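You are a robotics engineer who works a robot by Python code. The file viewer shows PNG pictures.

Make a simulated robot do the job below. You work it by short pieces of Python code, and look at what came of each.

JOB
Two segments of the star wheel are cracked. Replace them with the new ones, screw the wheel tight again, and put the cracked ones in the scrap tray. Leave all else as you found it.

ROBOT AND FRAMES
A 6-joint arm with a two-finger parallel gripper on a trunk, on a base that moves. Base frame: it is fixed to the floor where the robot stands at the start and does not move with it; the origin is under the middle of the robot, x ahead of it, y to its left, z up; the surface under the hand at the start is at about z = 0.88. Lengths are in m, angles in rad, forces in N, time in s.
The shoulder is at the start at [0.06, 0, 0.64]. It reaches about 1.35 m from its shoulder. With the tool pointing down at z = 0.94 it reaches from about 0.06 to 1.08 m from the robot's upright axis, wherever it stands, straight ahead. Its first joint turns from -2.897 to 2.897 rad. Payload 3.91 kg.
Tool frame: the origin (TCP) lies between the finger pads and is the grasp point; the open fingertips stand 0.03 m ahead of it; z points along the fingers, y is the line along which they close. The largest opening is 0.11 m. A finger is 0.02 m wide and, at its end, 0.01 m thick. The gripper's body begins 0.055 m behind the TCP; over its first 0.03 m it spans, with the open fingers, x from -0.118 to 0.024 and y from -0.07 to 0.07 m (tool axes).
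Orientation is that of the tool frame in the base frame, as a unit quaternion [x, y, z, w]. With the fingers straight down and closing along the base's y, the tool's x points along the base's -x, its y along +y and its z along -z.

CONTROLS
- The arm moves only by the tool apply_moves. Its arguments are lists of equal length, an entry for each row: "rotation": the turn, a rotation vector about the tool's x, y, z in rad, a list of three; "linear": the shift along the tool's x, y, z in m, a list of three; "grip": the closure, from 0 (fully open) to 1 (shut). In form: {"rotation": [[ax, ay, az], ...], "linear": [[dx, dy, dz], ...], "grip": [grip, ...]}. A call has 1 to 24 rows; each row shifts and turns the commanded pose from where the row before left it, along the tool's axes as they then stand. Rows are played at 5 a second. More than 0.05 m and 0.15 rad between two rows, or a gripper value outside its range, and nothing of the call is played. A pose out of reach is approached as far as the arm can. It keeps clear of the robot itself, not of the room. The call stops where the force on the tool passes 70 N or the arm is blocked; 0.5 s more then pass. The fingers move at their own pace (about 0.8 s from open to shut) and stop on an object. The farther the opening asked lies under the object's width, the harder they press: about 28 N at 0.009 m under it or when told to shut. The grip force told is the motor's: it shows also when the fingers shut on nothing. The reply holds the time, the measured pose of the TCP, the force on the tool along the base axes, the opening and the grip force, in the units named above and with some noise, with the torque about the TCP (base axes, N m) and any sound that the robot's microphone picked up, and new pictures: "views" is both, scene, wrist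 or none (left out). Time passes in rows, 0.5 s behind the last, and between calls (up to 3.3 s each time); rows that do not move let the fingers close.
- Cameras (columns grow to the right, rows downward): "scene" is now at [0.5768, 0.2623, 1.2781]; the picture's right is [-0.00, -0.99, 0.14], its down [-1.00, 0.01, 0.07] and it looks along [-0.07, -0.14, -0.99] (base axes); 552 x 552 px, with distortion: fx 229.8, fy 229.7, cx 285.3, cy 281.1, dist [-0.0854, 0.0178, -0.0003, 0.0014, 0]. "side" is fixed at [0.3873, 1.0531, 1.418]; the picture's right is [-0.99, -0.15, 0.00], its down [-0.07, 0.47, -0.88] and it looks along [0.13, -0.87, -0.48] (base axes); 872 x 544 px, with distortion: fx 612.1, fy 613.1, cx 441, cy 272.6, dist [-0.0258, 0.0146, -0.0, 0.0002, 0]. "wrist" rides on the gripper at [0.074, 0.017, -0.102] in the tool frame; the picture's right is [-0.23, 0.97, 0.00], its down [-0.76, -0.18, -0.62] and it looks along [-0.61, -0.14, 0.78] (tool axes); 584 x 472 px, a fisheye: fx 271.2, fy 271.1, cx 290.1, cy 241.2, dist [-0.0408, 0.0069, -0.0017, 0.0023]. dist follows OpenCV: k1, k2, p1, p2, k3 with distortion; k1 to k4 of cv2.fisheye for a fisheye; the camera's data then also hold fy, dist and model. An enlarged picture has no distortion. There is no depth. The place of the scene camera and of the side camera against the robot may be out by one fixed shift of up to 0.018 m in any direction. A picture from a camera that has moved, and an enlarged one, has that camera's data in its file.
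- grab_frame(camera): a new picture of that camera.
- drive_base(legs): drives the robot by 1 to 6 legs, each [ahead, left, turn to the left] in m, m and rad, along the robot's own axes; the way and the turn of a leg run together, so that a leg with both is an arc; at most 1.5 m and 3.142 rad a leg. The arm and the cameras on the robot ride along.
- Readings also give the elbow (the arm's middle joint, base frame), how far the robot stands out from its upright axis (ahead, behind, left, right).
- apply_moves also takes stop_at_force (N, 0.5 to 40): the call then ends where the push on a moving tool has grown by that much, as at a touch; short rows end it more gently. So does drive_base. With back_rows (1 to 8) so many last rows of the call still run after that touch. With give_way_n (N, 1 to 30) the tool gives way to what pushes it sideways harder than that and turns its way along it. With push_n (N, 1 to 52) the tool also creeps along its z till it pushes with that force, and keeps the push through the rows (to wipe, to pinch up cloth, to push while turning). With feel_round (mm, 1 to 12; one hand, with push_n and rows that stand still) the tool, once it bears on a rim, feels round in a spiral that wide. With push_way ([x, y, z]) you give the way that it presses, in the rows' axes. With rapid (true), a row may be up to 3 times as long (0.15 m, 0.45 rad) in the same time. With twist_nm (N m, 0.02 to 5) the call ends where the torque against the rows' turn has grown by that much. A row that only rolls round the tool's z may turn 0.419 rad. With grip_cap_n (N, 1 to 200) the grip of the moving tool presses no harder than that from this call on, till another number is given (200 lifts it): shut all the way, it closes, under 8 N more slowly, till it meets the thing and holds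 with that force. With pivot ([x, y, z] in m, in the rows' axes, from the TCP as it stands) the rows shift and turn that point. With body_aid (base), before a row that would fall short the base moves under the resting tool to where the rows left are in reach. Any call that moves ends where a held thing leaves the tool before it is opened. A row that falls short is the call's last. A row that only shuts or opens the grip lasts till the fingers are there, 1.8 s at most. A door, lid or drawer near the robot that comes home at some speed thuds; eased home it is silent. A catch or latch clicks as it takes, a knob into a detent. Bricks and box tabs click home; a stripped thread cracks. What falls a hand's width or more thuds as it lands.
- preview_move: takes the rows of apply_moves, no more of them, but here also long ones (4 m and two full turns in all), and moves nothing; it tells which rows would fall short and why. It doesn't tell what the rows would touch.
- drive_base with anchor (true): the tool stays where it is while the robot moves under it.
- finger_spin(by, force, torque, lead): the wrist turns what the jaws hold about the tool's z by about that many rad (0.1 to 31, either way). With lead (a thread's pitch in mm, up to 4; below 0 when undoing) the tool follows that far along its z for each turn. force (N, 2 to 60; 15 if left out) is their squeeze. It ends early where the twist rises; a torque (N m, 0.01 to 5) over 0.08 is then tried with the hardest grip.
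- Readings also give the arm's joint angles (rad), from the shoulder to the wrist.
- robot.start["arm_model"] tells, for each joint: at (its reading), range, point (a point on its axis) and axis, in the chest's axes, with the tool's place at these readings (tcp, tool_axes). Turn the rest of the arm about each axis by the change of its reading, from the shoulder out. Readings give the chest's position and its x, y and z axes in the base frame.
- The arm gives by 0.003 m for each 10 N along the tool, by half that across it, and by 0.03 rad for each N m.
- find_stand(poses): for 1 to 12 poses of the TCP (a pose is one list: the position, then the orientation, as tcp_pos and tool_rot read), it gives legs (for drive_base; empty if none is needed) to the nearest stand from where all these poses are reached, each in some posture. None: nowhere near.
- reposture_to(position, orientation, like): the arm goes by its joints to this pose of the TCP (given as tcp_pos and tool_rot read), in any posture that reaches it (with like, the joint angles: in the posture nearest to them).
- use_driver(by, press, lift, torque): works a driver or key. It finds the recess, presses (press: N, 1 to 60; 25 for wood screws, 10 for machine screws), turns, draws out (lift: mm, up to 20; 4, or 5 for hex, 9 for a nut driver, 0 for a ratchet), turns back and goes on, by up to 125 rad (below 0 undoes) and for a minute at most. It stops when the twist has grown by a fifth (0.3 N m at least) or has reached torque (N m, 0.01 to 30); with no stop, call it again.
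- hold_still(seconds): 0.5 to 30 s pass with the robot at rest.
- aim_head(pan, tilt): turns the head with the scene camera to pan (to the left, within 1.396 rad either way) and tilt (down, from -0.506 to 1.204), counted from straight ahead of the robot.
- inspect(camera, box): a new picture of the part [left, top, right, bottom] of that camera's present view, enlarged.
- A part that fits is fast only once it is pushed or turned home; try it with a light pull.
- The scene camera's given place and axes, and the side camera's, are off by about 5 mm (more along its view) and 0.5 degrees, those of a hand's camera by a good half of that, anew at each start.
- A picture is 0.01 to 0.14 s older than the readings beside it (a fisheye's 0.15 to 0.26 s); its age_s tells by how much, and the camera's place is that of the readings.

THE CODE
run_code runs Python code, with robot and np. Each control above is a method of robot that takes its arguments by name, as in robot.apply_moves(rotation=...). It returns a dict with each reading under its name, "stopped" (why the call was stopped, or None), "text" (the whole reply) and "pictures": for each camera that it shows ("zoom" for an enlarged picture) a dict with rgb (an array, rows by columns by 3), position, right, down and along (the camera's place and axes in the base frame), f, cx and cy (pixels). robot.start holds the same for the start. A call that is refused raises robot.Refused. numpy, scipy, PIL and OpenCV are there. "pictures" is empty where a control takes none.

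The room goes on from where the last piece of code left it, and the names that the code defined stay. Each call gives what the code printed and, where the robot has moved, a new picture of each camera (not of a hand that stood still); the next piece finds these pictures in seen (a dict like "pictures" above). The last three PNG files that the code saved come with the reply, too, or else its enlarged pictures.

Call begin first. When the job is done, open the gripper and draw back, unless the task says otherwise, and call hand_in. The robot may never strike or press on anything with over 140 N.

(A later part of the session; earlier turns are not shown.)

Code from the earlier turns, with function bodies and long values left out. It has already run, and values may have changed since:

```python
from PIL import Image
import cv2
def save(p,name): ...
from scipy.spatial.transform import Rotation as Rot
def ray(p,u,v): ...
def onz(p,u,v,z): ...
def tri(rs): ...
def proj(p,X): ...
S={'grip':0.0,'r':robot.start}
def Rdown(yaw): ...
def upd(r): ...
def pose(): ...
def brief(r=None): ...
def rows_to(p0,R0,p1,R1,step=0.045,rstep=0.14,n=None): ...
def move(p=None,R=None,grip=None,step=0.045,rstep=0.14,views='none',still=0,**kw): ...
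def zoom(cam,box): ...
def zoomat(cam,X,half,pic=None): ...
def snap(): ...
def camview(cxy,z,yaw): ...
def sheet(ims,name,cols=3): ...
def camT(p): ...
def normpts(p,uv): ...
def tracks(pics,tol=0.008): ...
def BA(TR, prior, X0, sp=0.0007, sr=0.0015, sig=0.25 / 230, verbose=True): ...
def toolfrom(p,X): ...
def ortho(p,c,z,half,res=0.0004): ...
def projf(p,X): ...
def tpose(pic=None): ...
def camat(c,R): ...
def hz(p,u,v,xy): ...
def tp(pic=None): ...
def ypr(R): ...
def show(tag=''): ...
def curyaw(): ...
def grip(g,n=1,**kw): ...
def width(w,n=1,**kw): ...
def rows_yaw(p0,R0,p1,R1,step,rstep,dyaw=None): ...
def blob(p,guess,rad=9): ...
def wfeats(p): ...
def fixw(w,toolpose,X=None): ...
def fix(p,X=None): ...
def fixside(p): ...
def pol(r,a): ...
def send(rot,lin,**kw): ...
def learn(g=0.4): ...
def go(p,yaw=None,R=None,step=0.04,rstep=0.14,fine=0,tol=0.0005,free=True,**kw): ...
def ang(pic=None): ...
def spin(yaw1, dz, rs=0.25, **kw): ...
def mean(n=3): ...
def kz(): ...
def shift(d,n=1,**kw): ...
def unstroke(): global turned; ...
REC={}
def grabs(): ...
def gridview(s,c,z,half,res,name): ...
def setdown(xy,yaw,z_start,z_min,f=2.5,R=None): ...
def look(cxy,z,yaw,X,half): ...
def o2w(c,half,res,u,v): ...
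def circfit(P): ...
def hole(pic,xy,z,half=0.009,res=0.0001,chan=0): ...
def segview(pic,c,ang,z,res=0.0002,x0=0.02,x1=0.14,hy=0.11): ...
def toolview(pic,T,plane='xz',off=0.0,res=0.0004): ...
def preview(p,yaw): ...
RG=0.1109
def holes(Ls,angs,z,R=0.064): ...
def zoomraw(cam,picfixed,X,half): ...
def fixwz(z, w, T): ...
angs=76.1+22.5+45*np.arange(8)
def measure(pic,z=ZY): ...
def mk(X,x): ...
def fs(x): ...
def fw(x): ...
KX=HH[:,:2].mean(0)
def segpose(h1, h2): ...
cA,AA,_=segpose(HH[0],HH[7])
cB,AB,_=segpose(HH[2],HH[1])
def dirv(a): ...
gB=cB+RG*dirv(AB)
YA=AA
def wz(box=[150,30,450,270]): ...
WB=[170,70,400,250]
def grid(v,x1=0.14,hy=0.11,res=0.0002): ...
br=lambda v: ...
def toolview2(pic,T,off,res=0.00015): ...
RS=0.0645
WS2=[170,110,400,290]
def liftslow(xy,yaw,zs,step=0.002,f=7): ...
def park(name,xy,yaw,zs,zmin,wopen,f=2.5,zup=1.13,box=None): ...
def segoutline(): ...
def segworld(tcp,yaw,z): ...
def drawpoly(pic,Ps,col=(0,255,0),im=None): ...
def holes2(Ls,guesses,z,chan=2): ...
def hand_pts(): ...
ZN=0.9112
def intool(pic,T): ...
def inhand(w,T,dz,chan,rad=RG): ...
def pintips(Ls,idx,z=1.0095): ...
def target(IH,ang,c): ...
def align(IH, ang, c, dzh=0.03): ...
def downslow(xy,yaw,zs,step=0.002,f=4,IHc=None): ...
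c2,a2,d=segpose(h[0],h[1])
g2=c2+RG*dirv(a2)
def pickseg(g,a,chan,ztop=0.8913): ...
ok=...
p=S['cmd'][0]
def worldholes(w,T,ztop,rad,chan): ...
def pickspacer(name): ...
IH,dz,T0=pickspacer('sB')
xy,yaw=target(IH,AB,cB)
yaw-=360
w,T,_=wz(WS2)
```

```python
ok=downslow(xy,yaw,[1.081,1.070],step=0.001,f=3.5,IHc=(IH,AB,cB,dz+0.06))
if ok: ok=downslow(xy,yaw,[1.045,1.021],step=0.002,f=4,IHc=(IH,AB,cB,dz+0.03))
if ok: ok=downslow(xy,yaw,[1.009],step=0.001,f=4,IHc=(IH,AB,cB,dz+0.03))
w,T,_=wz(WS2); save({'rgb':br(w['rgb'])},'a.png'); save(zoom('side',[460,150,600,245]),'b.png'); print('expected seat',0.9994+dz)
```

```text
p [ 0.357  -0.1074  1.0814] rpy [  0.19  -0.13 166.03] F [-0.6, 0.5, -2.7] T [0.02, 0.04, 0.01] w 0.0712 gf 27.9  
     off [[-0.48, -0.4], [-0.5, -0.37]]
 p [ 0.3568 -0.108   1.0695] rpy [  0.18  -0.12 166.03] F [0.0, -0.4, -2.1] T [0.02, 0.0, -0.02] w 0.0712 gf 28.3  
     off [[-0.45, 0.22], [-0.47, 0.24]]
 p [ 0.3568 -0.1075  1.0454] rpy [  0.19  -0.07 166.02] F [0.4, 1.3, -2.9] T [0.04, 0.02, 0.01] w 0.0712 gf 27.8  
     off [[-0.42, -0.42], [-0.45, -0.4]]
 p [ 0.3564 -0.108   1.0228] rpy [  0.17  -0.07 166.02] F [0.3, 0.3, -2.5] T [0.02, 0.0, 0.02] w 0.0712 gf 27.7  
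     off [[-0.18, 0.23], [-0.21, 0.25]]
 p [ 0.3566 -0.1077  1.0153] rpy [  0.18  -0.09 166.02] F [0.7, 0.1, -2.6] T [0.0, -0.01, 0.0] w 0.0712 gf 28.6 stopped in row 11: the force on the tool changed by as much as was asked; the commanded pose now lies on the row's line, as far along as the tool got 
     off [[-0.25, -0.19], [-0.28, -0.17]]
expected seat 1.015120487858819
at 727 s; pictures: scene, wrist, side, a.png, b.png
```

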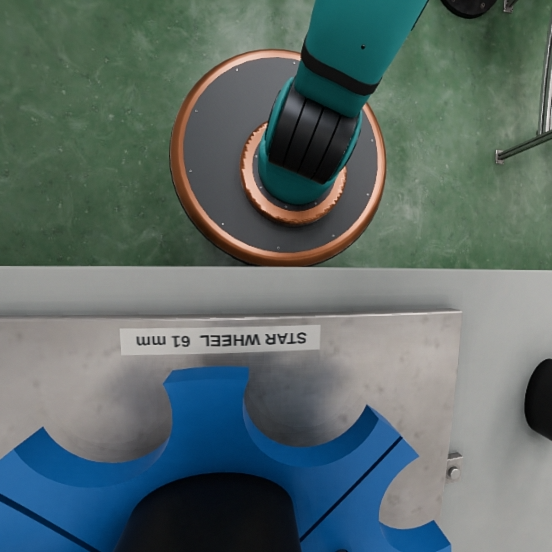

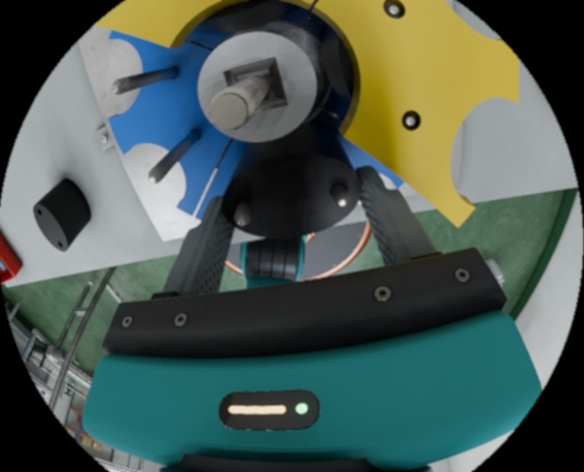

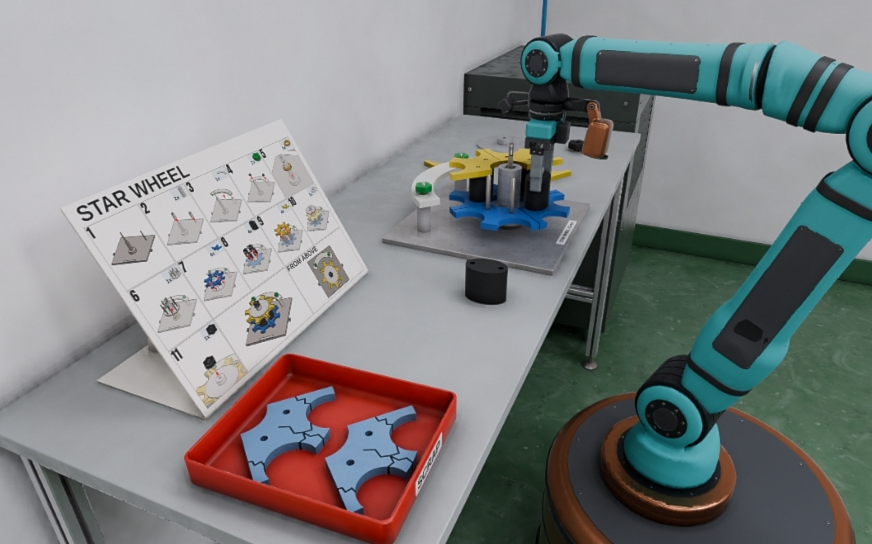

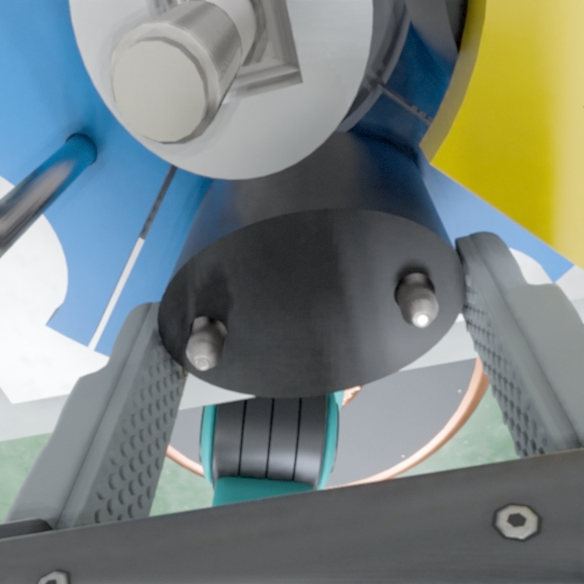

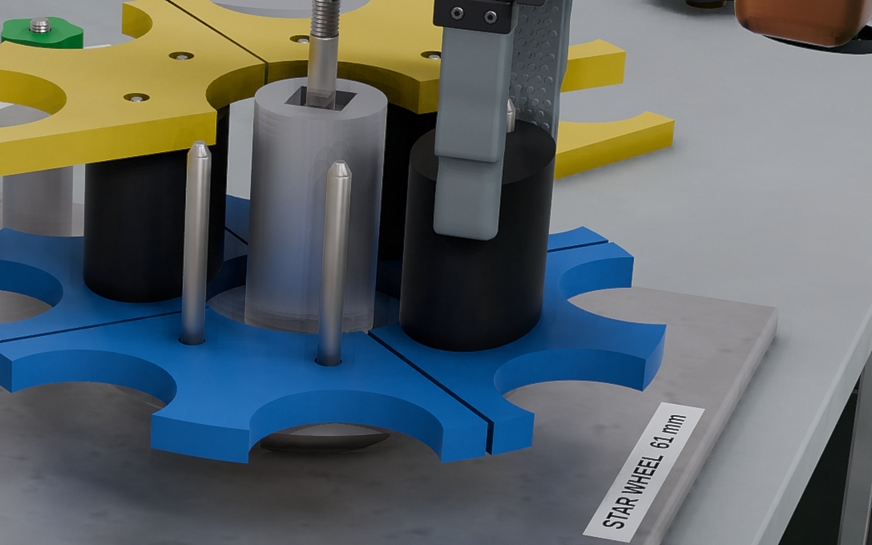

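```python
width(0.077,2); show()
p=S['cmd'][0]; r=go([p[0],p[1],1.05],step=0.004,stop_at_force=4); assert not r['stopped']
go([p[0],p[1],1.14]); go([p[0],p[1],1.14],yaw=-20); go([0.44,0.17,1.14],yaw=YA)
IH,dz,T0=pickspacer('sA')
xy,yaw=target(IH,AA,cA)
go([*xy,1.15],yaw=yaw,step=0.03); go([*xy,1.105],yaw=yaw,step=0.015,fine=2); go([*xy,1.091],yaw=yaw,step=0.004,fine=4,tol=0.0005); show(); e=align(IH,AA,cA,dz+0.06); print(dz,e)
assert np.abs(e).max()<1.0 and abs(IH[0][0]+0.0053)<0.0015 and abs(IH[0][1])<0.0006
ok=downslow(xy,yaw,[1.081,1.070],step=0.001,f=3.5,IHc=(IH,AA,cA,dz+0.06))
if ok: ok=downslow(xy,yaw,[1.045,1.021],step=0.002,f=4,IHc=(IH,AA,cA,dz+0.03))
if ok: ok=downslow(xy,yaw,[1.008],step=0.001,f=4,IHc=(IH,AA,cA,dz+0.03))
w,T,_=wz(WS2); save({'rgb':br(w['rgb'])},'a.png'); save(zoom('side',[440,150,580,245]),'b.png'); print('expected seat',0.9994+dz)
```

```text
p [ 0.3566 -0.1074  1.0155] rpy [  0.2   -0.14 166.03] F [0.4, 0.5, -0.7] T [0.02, -0.03, -0.05] w 0.0772 gf 0.0  
parked [0.4246 0.1073] 76.27691601110507 0.04893448308063017
 p [0.4395 0.1697 0.9539] rpy [ 0.04  0.06 76.45] F [-0.7, 1.1, 0.0] T [0.0, 0.0, -0.01] w 0.088 gf 0.1  
 p [0.4395 0.1702 0.9539] rpy [ 0.18  0.16 76.47] F [-0.4, -0.7, 0.3] T [0.0, -0.05, -0.01] w 0.0715 gf 27.7  
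in hand: mid mm [-4.94  1.89] angle -0.42 gap 52.45 r [5.88 4.53]
in hand: mid mm [-5.12  0.21] angle 0.03 gap 49.14 r [4.41 4.52]
 p [ 0.4346 -0.0613  1.0907] rpy [-0.07  0.05 76.05] F [-0.1, 0.8, -2.8] T [-0.01, 0.0, -0.01] w 0.0715 gf 28.3  
0.014522965163944801 [[-0.1719 -0.2621]
 [-0.1898 -0.2403]]
 p [ 0.4342 -0.0609  1.0815] rpy [-0.06  0.05 76.05] F [0.1, 0.4, -2.8] T [-0.02, 0.02, 0.03] w 0.0715 gf 28.6  
     off [[0.12, 0.24], [0.1, 0.26]]
 p [ 0.4346 -0.0611  1.0702] rpy [ 0.01 -0.22 76.14] F [-0.8, -1.0, -2.4] T [0.02, 0.01, -0.01] w 0.0715 gf 27.6  
     off [[0.39, -0.14], [0.44, -0.12]]
 p [ 0.4348 -0.0612  1.0455] rpy [ 0.   -0.26 76.12] F [-0.4, 0.0, -2.5] T [-0.01, -0.02, 0.0] w 0.0715 gf 27.9  
     off [[0.27, -0.34], [0.31, -0.32]]
 p [ 0.4343 -0.0609  1.0213] rpy [ 0.   -0.21 76.13] F [0.0, -1.4, -2.0] T [-0.03, 0.04, 0.01] w 0.0715 gf 27.3  
     off [[0.38, 0.18], [0.43, 0.2]]
 p [ 0.4343 -0.061   1.0142] rpy [ 0.02 -0.24 76.13] F [0.5, 0.7, -1.7] T [0.01, 0.0, -0.01] w 0.0715 gf 27.7 stopped in row 13: the force on the tool changed by as much as was asked; the commanded pose now lies on the row's line, as far along as the tool got 
     off [[0.32, 0.19], [0.36, 0.21]]
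expected seat 1.0139229651639448
at 777 s; pictures: scene, wrist, side, a.png, b.png
```

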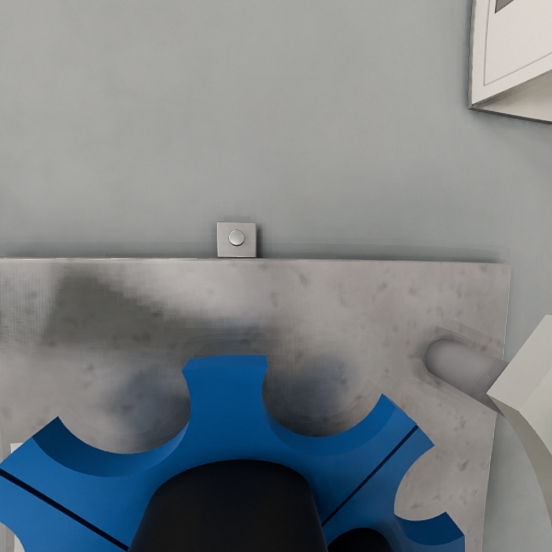

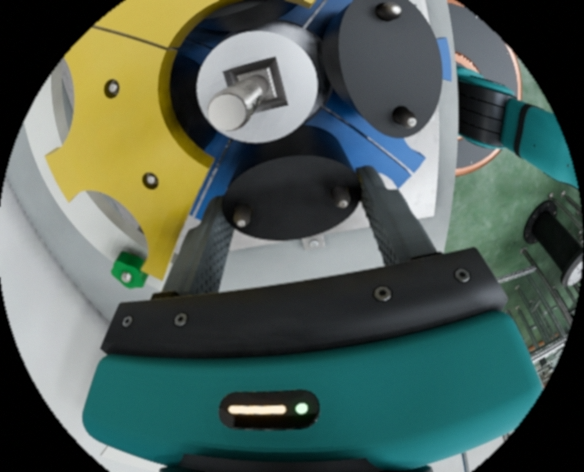

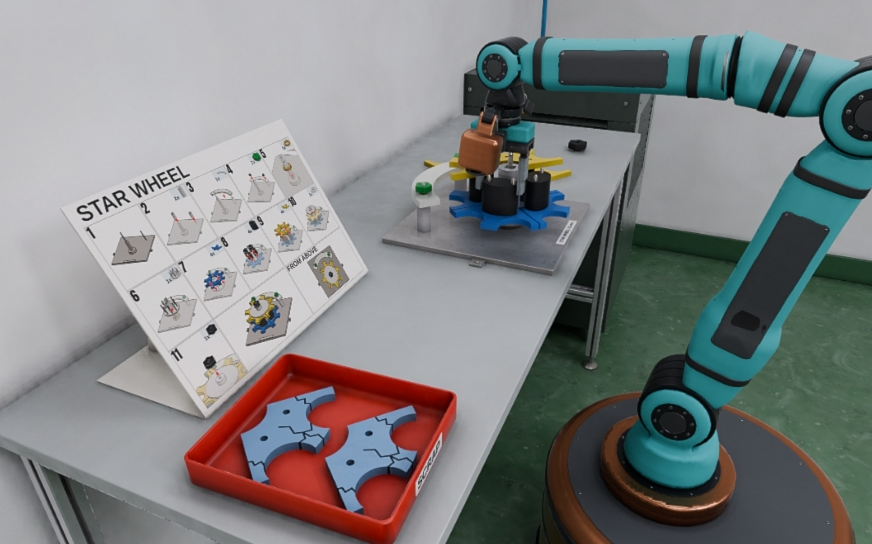

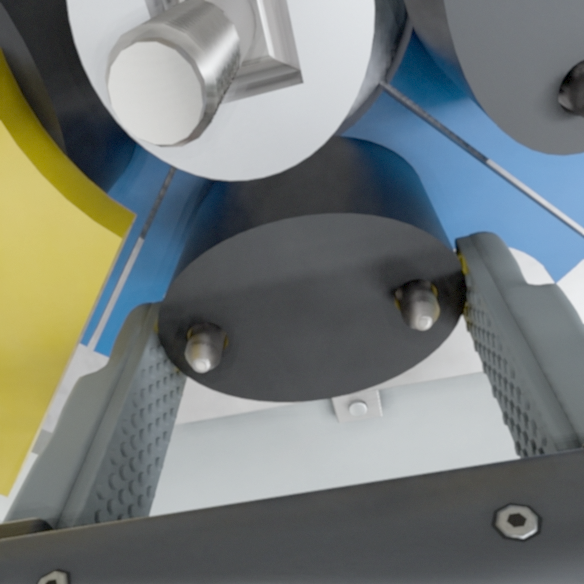

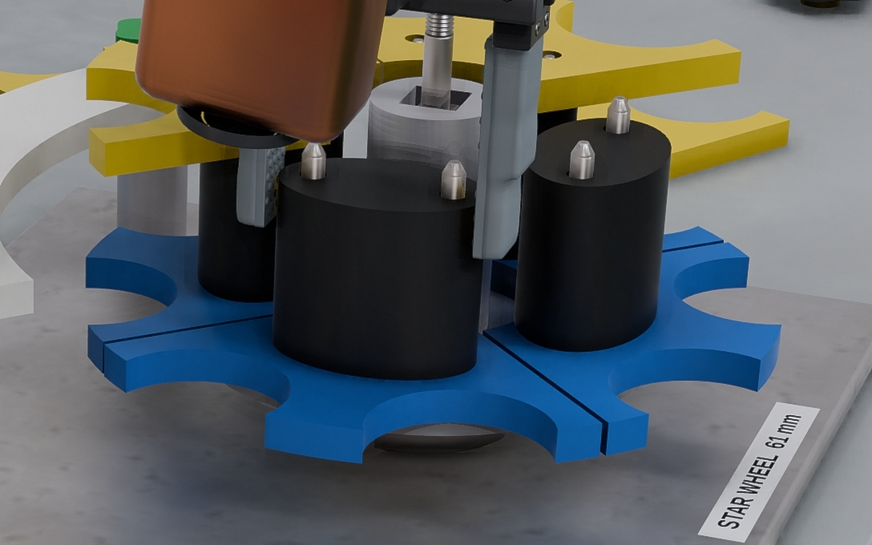

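```python
width(0.077,2); show()
p=S['cmd'][0]; r=go([p[0],p[1],1.05],step=0.004,stop_at_force=4); assert not r['stopped']
go([p[0],p[1],1.14])
c,a=worldholes(*REC['yA_rel'],0.8912,RG,0); g=c+RG*dirv(a)
go([*g,1.14],yaw=a)
IH,dz=pickseg(g,a,0,0.8912)
xy,yaw=target(IH,AA,cA); xy=xy+0.0002*dirv(AA)
go([*xy,1.13],yaw=yaw,step=0.03,rstep=0.12); go([*xy,1.06],yaw=yaw,step=0.02,fine=2); go([*xy,1.048],yaw=yaw,step=0.004,fine=4,tol=0.0005); show(); e=align(IH,AA,cA); print(dz,e)
assert np.abs(e).max()<1.0 and abs(IH[0][0]+0.0517)<0.0015 and abs(IH[0][1])<0.0006
ok=downslow(xy,yaw,[1.038,1.025],step=0.001,f=3.5,IHc=(IH,AA,cA))
w,T,_=wz(WB); save(w,'a.png'); save(zoom('side',[440,130,580,225]),'b.png'); print('expected seat',1.0111+dz)
```

```text
p [ 0.4344 -0.0609  1.0142] rpy [ 0.06 -0.23 76.13] F [-1.1, 0.1, 0.7] T [-0.01, 0.0, 0.04] w 0.0772 gf 0.1  
parked [ 0.5709 -0.3985] -89.85388336324094 0.04871453065025206
 p [ 0.5711 -0.509   0.9105] rpy [  0.07  -0.09 -89.77] F [0.5, -0.5, -0.3] T [0.0, -0.01, 0.0] w 0.0553 gf 0.0  
 p [ 0.5721 -0.5089  0.9109] rpy [ -0.05  -0.02 -89.77] F [-0.6, -0.2, -0.6] T [-0.03, -0.01, -0.01] w 0.0324 gf 27.9  
in hand: mid mm [-51.26   0.1 ] angle 0.15 gap 48.83 r [4.31 4.39]
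in hand: mid mm [-51.3    0.05] angle 0.29 gap 48.77 r [4.24 4.44]
 p [ 0.446  -0.0165  1.0475] rpy [ 0.05 -0.03 75.75] F [-0.8, -0.8, -1.7] T [0.0, 0.02, 0.0] w 0.0323 gf 27.9  
0.019739136830812853 [[ 0.0874 -0.3377]
 [-0.0244 -0.3158]]
 p [ 0.4462 -0.0168  1.0386] rpy [ 0.06 -0.03 75.68] F [0.4, 0.5, -1.1] T [0.05, 0.0, 0.01] w 0.0323 gf 27.6  
     off [[-0.18, -0.53], [-0.35, -0.5]]
 p [ 0.4453 -0.0163  1.0307] rpy [ 0.05  0.07 75.68] F [-0.4, -0.2, 0.2] T [-0.03, -0.02, 0.02] w 0.0323 gf 28.5 stopped in row 11: the force on the tool changed by as much as was asked; the commanded pose now lies on the row's line, as far along as the tool got 
     off [[0.11, 0.49], [-0.07, 0.51]]
expected seat 1.030839136830813
at 823 s; pictures: scene, wrist, side, a.png, b.png
```

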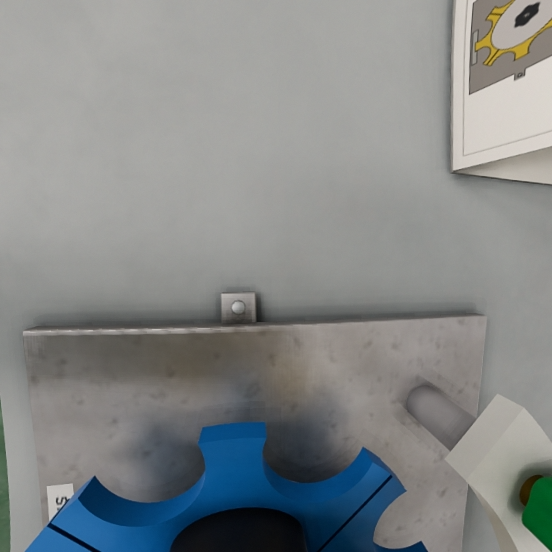

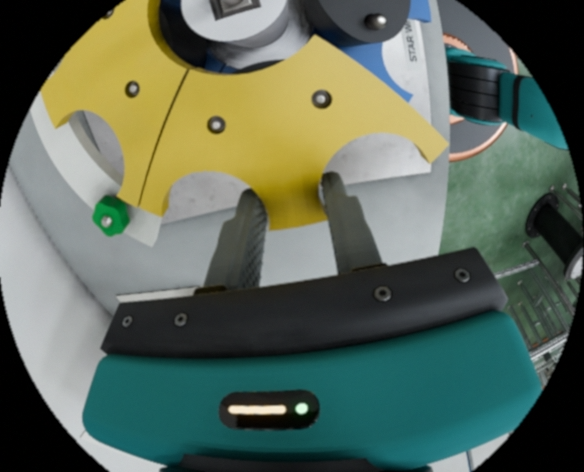

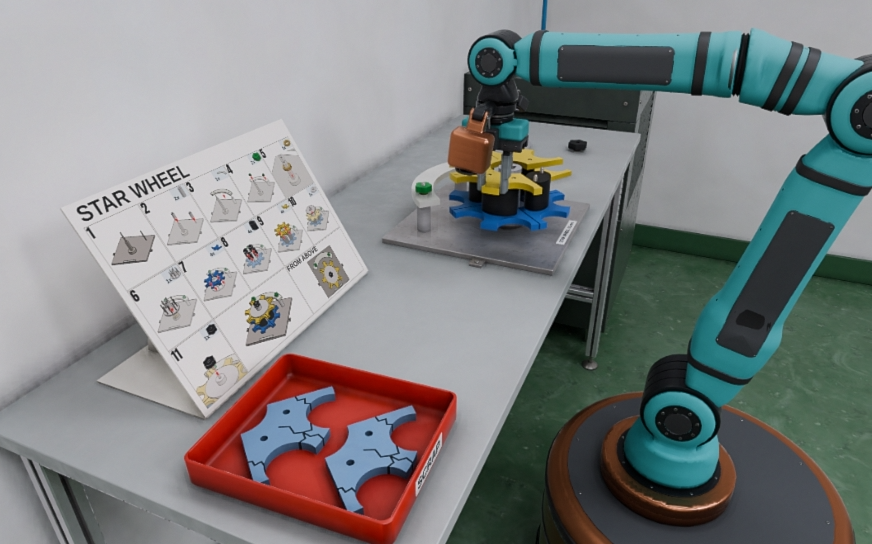

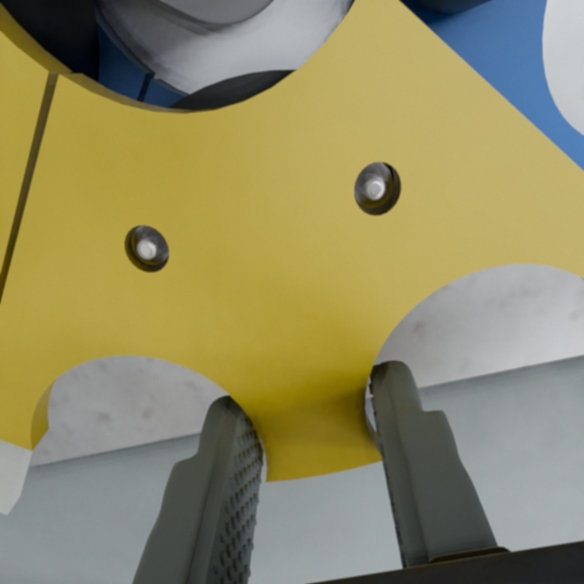

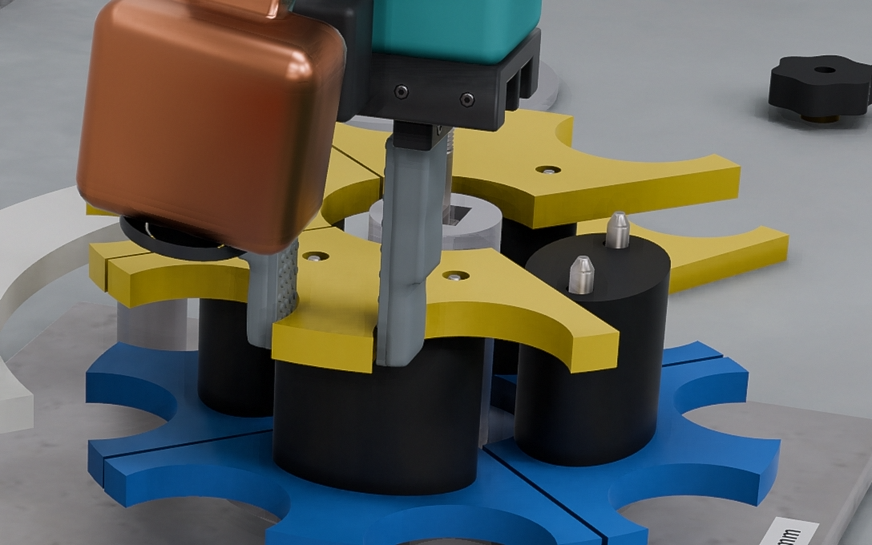

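```python
width(0.038,1); width(0.055,1); show()
p=S['cmd'][0]; r=go([p[0],p[1],1.06],step=0.005,stop_at_force=4); assert not r['stopped']
go([p[0],p[1],1.14])
c,a=worldholes(*REC['yB_rel'],0.8912,RG,0); g=c+RG*dirv(a)
go([*g,1.14],yaw=a)
IH,dz=pickseg(g,a,0,0.8912)
xy,yaw=target(IH,AB,cB); yaw-=360; xy=xy+0.0004*dirv(AB)
go([*xy,1.13],yaw=yaw,step=0.03,rstep=0.12); go([*xy,1.06],yaw=yaw,step=0.02,fine=2); go([*xy,1.047],yaw=yaw,step=0.004,fine=4,tol=0.0005); show(); e=align(IH,AB,cB); print(dz,e)
assert np.abs(e).max()<1.2 and abs(IH[0][0]+0.0517)<0.0015 and abs(IH[0][1])<0.0006
ok=downslow(xy,yaw,[1.038,1.025],step=0.001,f=3.5,IHc=(IH,AB,cB))
w,T,_=wz(WB); save(w,'a.png'); save(zoom('side',[460,130,600,225]),'b.png'); print('expected seat',1.0111+dz)
```

```text
p [ 0.4454 -0.0159  1.0308] rpy [ 0.15  0.07 76.18] F [-0.1, 0.1, 0.0] T [-0.01, 0.0, 0.01] w 0.0554 gf 0.1  
parked [ 0.3613 -0.3775] -90.20335398019192 0.04883677958228714
 p [ 0.3611 -0.488   0.9114] rpy [  0.05  -0.25 -90.1 ] F [-0.2, 0.2, -0.7] T [0.0, 0.01, -0.01] w 0.0554 gf 0.1  
 p [ 0.3618 -0.4878  0.9118] rpy [ -0.07  -0.14 -90.09] F [0.0, -0.7, 1.0] T [0.02, -0.02, 0.02] w 0.0323 gf 27.3  
in hand: mid mm [-51.43  -0.08] angle 0.37 gap 48.88 r [4.33 4.42]
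in hand: mid mm [-51.46  -0.11] angle 0.42 gap 48.85 r [4.3  4.42]
 p [ 0.3118 -0.0962  1.0477] rpy [  0.01  -0.16 165.56] F [-0.3, 0.7, -1.1] T [0.0, 0.0, 0.02] w 0.0323 gf 28.1  
0.020623373459772942 [[ 0.1841 -0.4546]
 [ 0.0792 -0.4327]]
 p [ 0.3114 -0.0953  1.0385] rpy [ -0.02  -0.11 165.47] F [0.1, -0.5, -0.5] T [-0.02, 0.03, -0.06] w 0.0323 gf 27.7  
     off [[0.84, -1.13], [0.66, -1.11]]
 p [ 0.3117 -0.0955  1.0318] rpy [ -0.04  -0.1  165.55] F [0.3, -0.5, 0.4] T [-0.01, 0.0, -0.04] w 0.0323 gf 28.1 stopped in row 11: the force on the tool changed by as much as was asked; the commanded pose now lies on the row's line, as far along as the tool got 
     off [[0.41, -1.13], [0.3, -1.1]]
expected seat 1.031723373459773
at 866 s; pictures: scene, wrist, side, a.png, b.png
```

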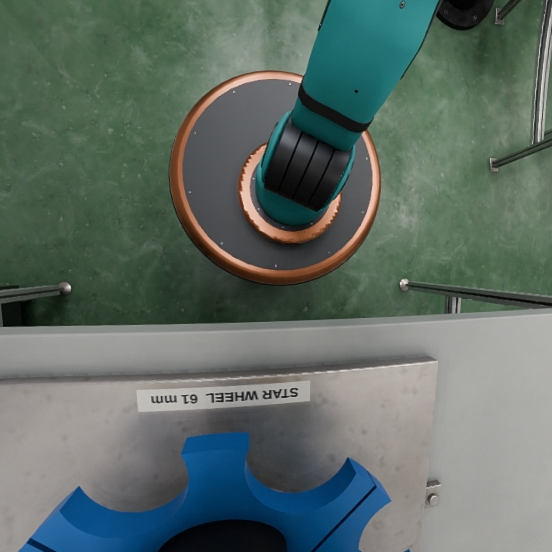

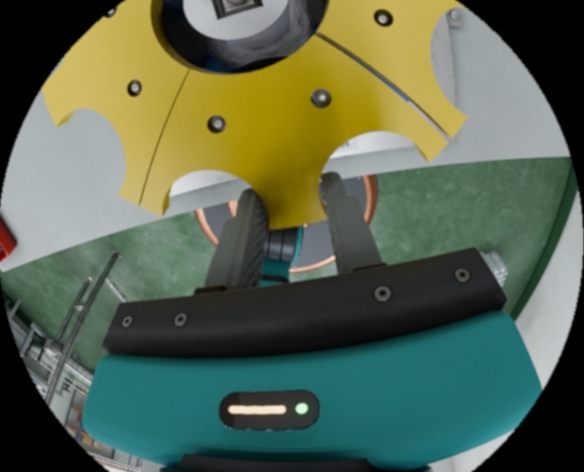

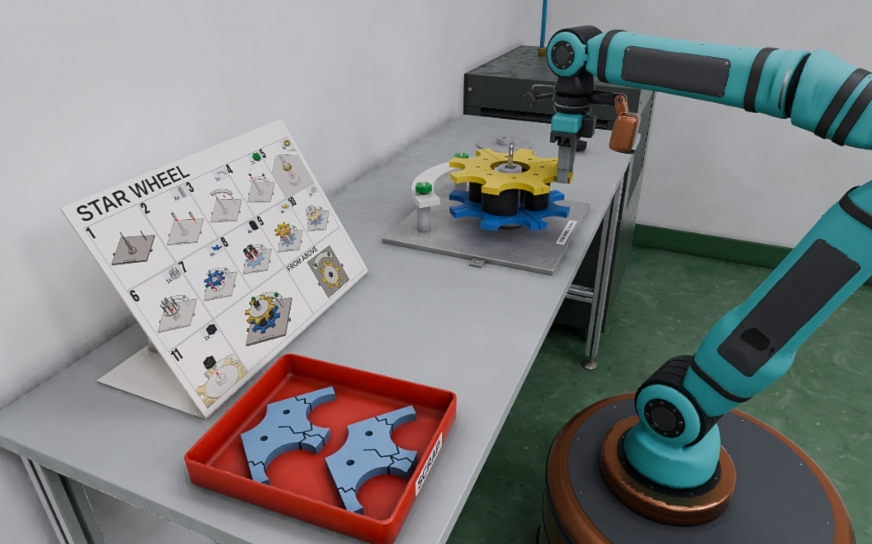

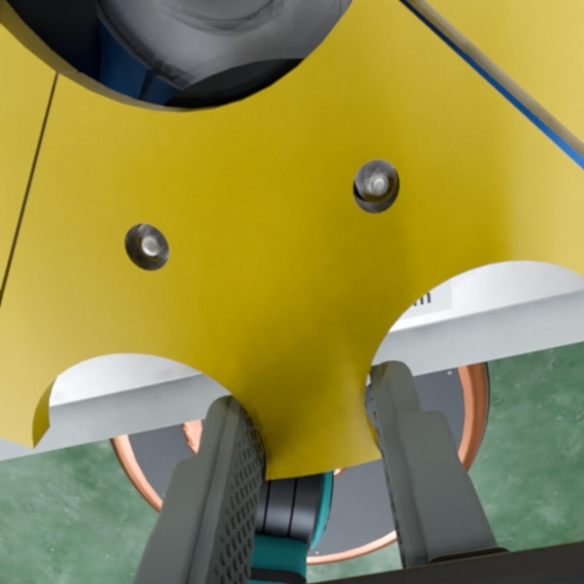

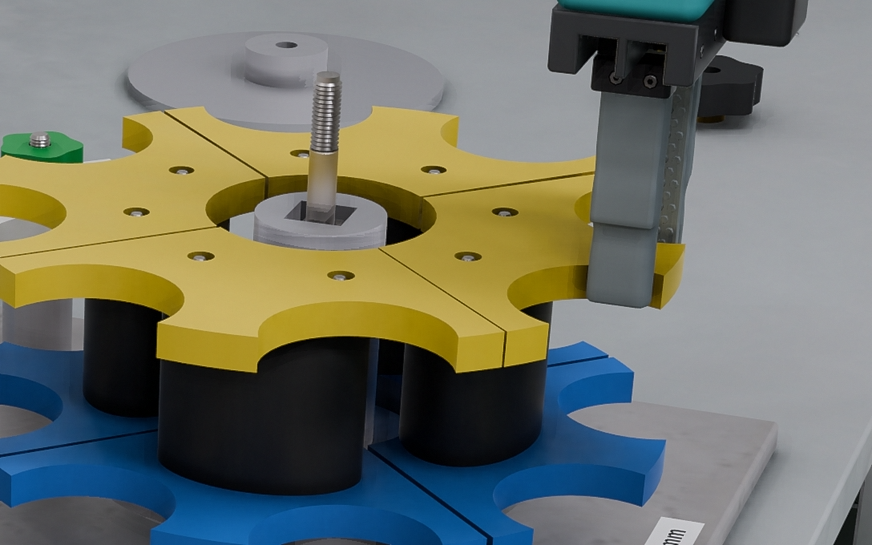

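```python
shift([*(0.0007*dirv(AB+90)),0],1); show(); print(align(IH,AB,cB))
width(0.038,1); width(0.055,1); show()
p=S['cmd'][0]; r=go([p[0],p[1],1.06],step=0.005,stop_at_force=4); assert not r['stopped']
go([p[0],p[1],1.15]); go([0.33,-0.1,1.15],yaw=0)
L2=look(KX+[0.0,0.05],1.16,0,[*KX,1.01],150)
L3=look(KX+[0.03,-0.05],1.16,0,[*KX,1.01],150)
H3=holes((L2,L3),angs,1.011)
save(L3['z'],'a.png')
dxy=REC['disc_at'][0][:2]
D1=look(dxy,1.08,15.7,[*dxy,0.9],110)
D2=look(dxy+[-0.05,0.03],1.08,15.7,[*dxy,0.9],110)
sheet([ortho(D1['z'],dxy,0.900,0.03,0.0001),ortho(D2['z'],dxy,0.900,0.03,0.0001)],'b.png',2)
```

```text
p [ 0.3118 -0.0956  1.0318] rpy [ -0.04  -0.11 165.56] F [-0.3, 0.6, -1.5] T [0.05, -0.01, 0.01] w 0.0323 gf 27.9  
[[ 0.2884 -1.0763]
 [ 0.181  -1.0544]]
 p [ 0.3117 -0.0964  1.0313] rpy [ -0.03   0.29 165.56] F [0.5, -0.4, 0.5] T [-0.03, 0.02, 0.02] w 0.0553 gf 0.0  
[ 0.4088 -0.0594  1.0106] [0. 0.] r 4.52 R 64.75 ang 98.94
[ 0.3679 -0.085   1.0107] [0. 0.] r 4.56 R 63.9 ang 143.03
[ 0.3558 -0.1326  1.0107] [0.01 0.01] r 4.55 R 63.82 ang -171.74
[ 0.3809 -0.175   1.0106] [0.01 0.01] r 4.52 R 64.07 ang -126.4
[ 0.4286 -0.1867  1.0105] [0.02 0.02] r 4.56 R 64.02 ang -81.3
[ 0.4707 -0.1612  1.0106] [0.02 0.02] r 4.57 R 64.08 ang -36.13
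[ 0.4823 -0.1135  1.0106] [0. 0.] r 4.56 R 64.19 ang 8.9
[ 0.4565 -0.0717  1.0106] [0.03 0.03] r 4.54 R 63.92 ang 54.01
at 884 s; pictures: scene, wrist, side, a.png, b.png
```

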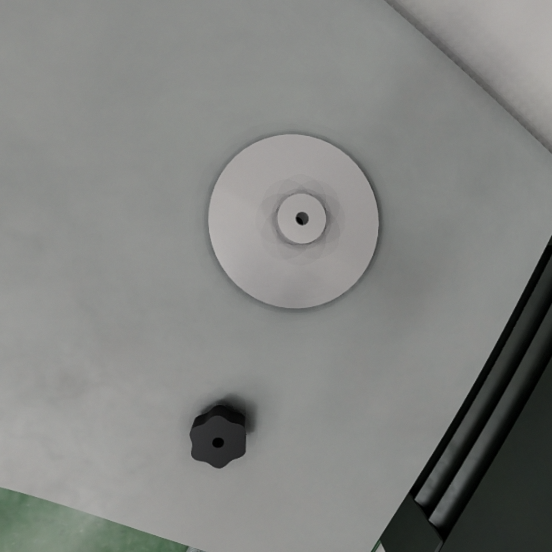

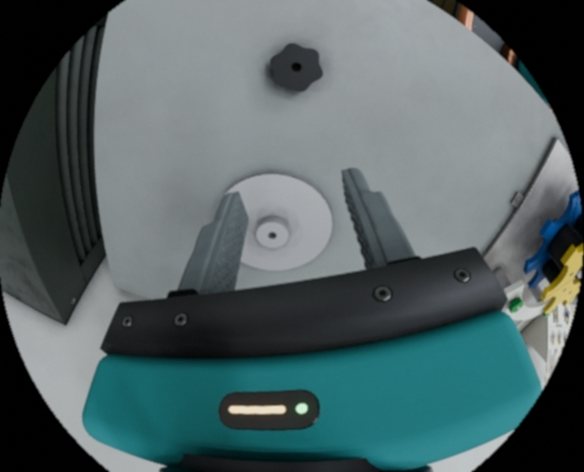

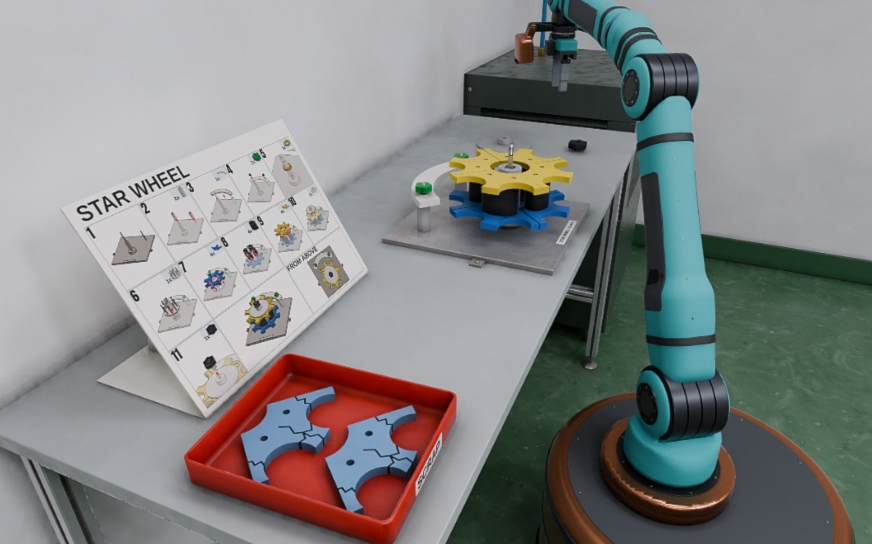

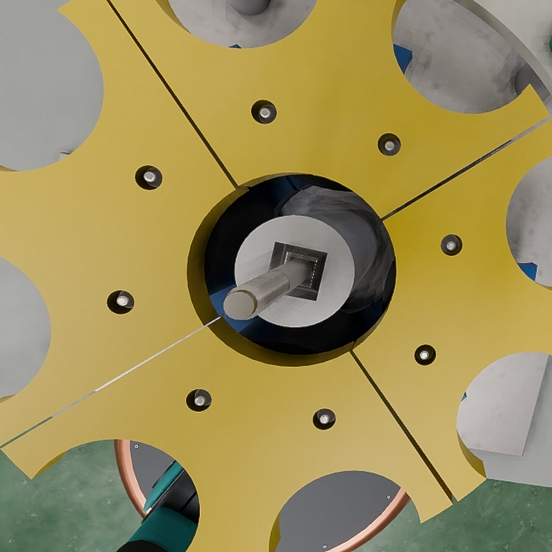

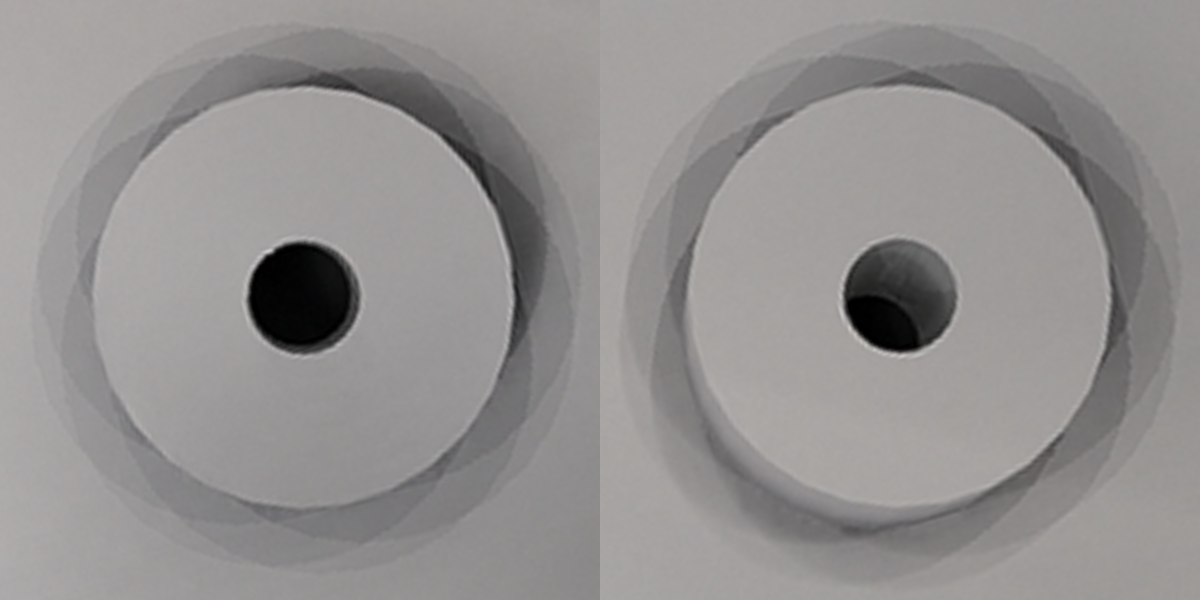

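```python
dxy=np.array([0.4595,-0.7000]); width(0.06,1)
go([*dxy,1.05],yaw=15.7); go([*dxy,0.945],yaw=15.7,step=0.015,stop_at_force=4,fine=2)
r=go([*dxy,0.9185],yaw=15.7,step=0.003,stop_at_force=3,fine=3,tol=0.0006); show(); assert not r['stopped']
width(0.047,1); grip(1.0,2); show()
KB=[220,140,380,280]
w0,T0,_=wz(KB); dzd=T0[0][2]-0.900
def centre(w,T,dz,chan=1,half=0.009):
    q=intool(w,T); c,r=hole(q,np.zeros(2),-dz,half=half,chan=chan); print('centre in hand mm',np.round(c*1000,2),'r',round(r*1000,2)); return c
cd=centre(w0,T0,dzd)
go([*dxy,0.935],step=0.003,free=False); go([*dxy,1.14],step=0.025)
w1,T1,_=wz(KB); centre(w1,T1,dzd)
print('as it was taken off:'); g=REC['disc']; Tq=tp(g['scene']); centre(fixw(g['zw'],Tq),Tq,1.0496-(0.900+0.1318))
xy=KX-Rot.from_euler('z',15.7,degrees=True).apply([*(cd+[0.0002,-0.0001]),0])[:2]
go([*xy,1.14],yaw=15.7,step=0.03); go([*xy,1.115],step=0.01,fine=2); go([*xy,1.104],step=0.004,fine=4,tol=0.0004); show(); print(xy)
w2,T2,_=wz(KB); sheet([w0['rgb'],w1['rgb'],w2['rgb']],'a.png',3); save(zoom('side',[460,110,560,180]),'b.png')
```

```text
p [ 0.4598 -0.6997  0.9184] rpy [-0.07  0.13 15.81] F [-0.4, 0.3, -0.1] T [-0.01, -0.02, 0.0] w 0.0604 gf 0.0  
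 p [ 0.4601 -0.7     0.9186] rpy [ 0.01 -0.33 15.89] F [1.1, -0.3, 2.0] T [0.3, 0.04, -0.01] w 0.0408 gf 27.7  
centre in hand mm [2.32 1.72] r 6.77
centre in hand mm [-0.65  0.65] r 5.2
as it was taken off:
centre in hand mm [0.82 0.09] r 5.58
 p [ 0.4172 -0.1256  1.104 ] rpy [ 0.    0.29 15.4 ] F [-0.4, -0.5, -4.4] T [-0.03, 0.01, -0.03] w 0.0408 gf 27.5  
[ 0.4169 -0.1256]
at 911 s; pictures: scene, wrist, side, a.png, b.png
```

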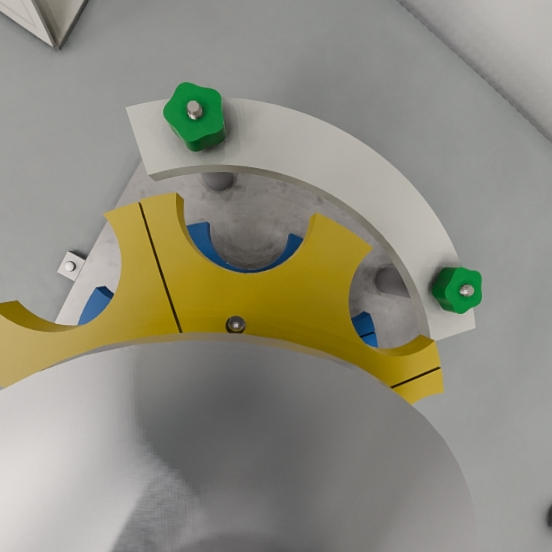

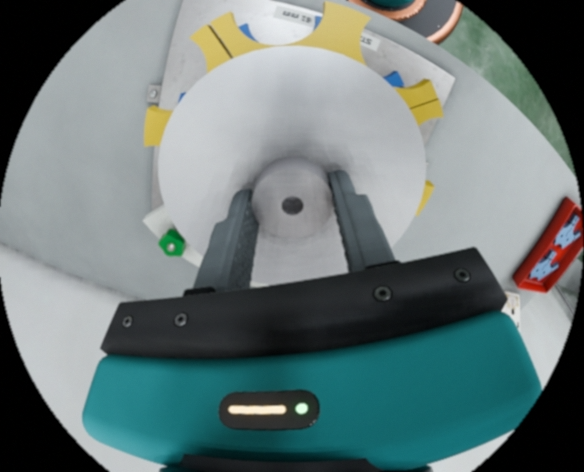

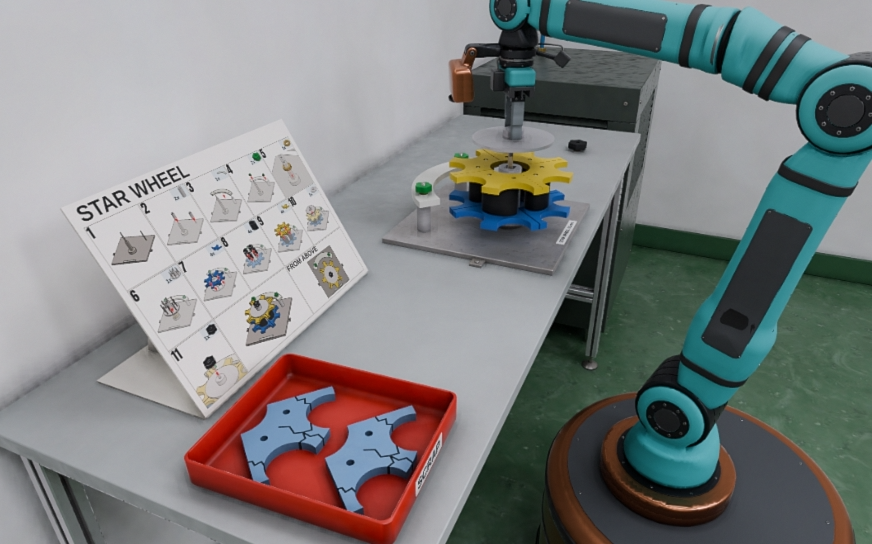

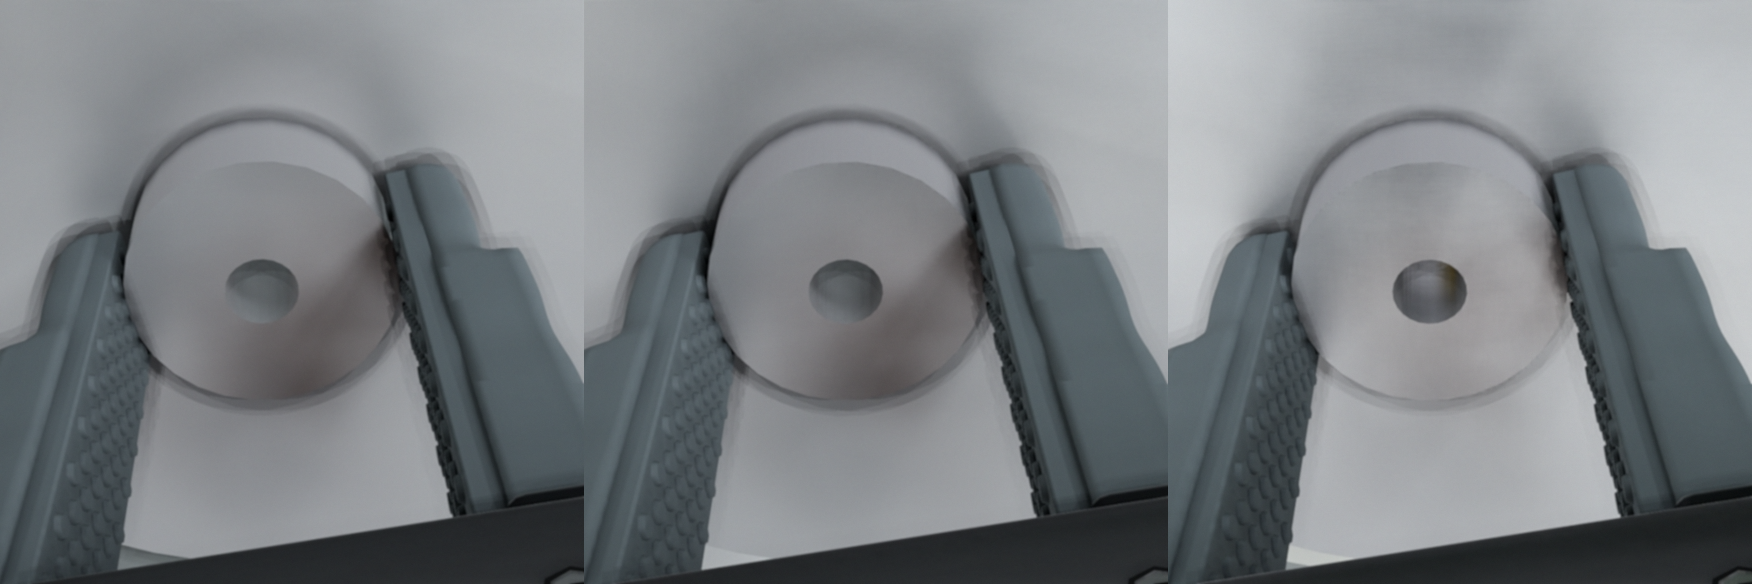

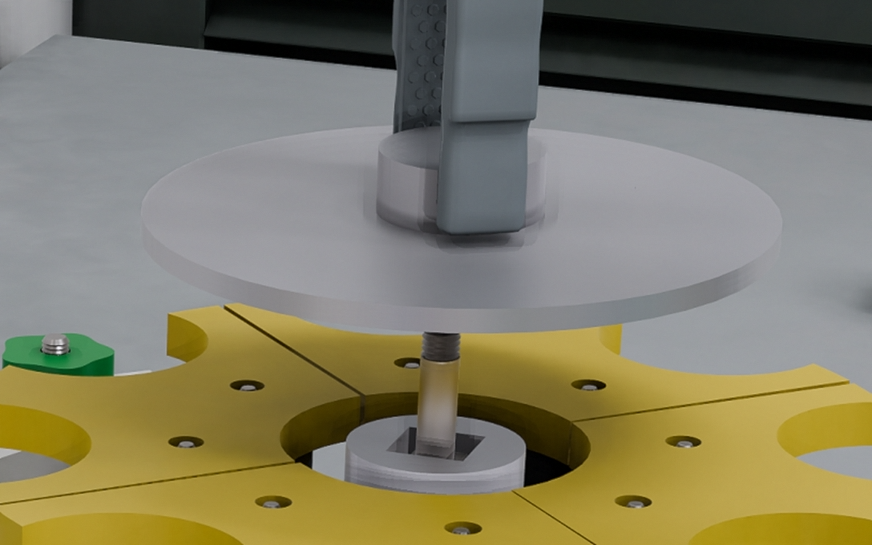

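```python
cd=centre(w2,T2,dzd)
q=intool(w2,T2); o=ortho(q,(0,0),-dzd,0.03,0.0001).copy(); cv2.drawMarker(o,(300,300),(255,0,0),0,20,1); cv2.circle(o,(int(300-cd[1]*1e4),int(300-cd[0]*1e4)),56,(0,255,0),1); cv2.circle(o,(int(300-cd[1]*1e4),int(300-cd[0]*1e4)),210,(0,255,0),1)
Image.fromarray(o).save('a.png')
xy=KX-Rot.from_euler('z',15.7,degrees=True).apply([*cd,0])[:2]; print(xy)
go([*xy,1.104],yaw=15.7,step=0.004,fine=4,tol=0.0004); show()
```

```text
centre in hand mm [-0.21  0.01] r 5.62
[ 0.4191 -0.1234]
 p [ 0.4184 -0.1238  1.1041] rpy [ 0.09  0.24 15.52] F [1.4, -0.1, -3.5] T [-0.01, 0.0, 0.02] w 0.0408 gf 27.9
at 914 s; pictures: scene, wrist, side, a.png
```

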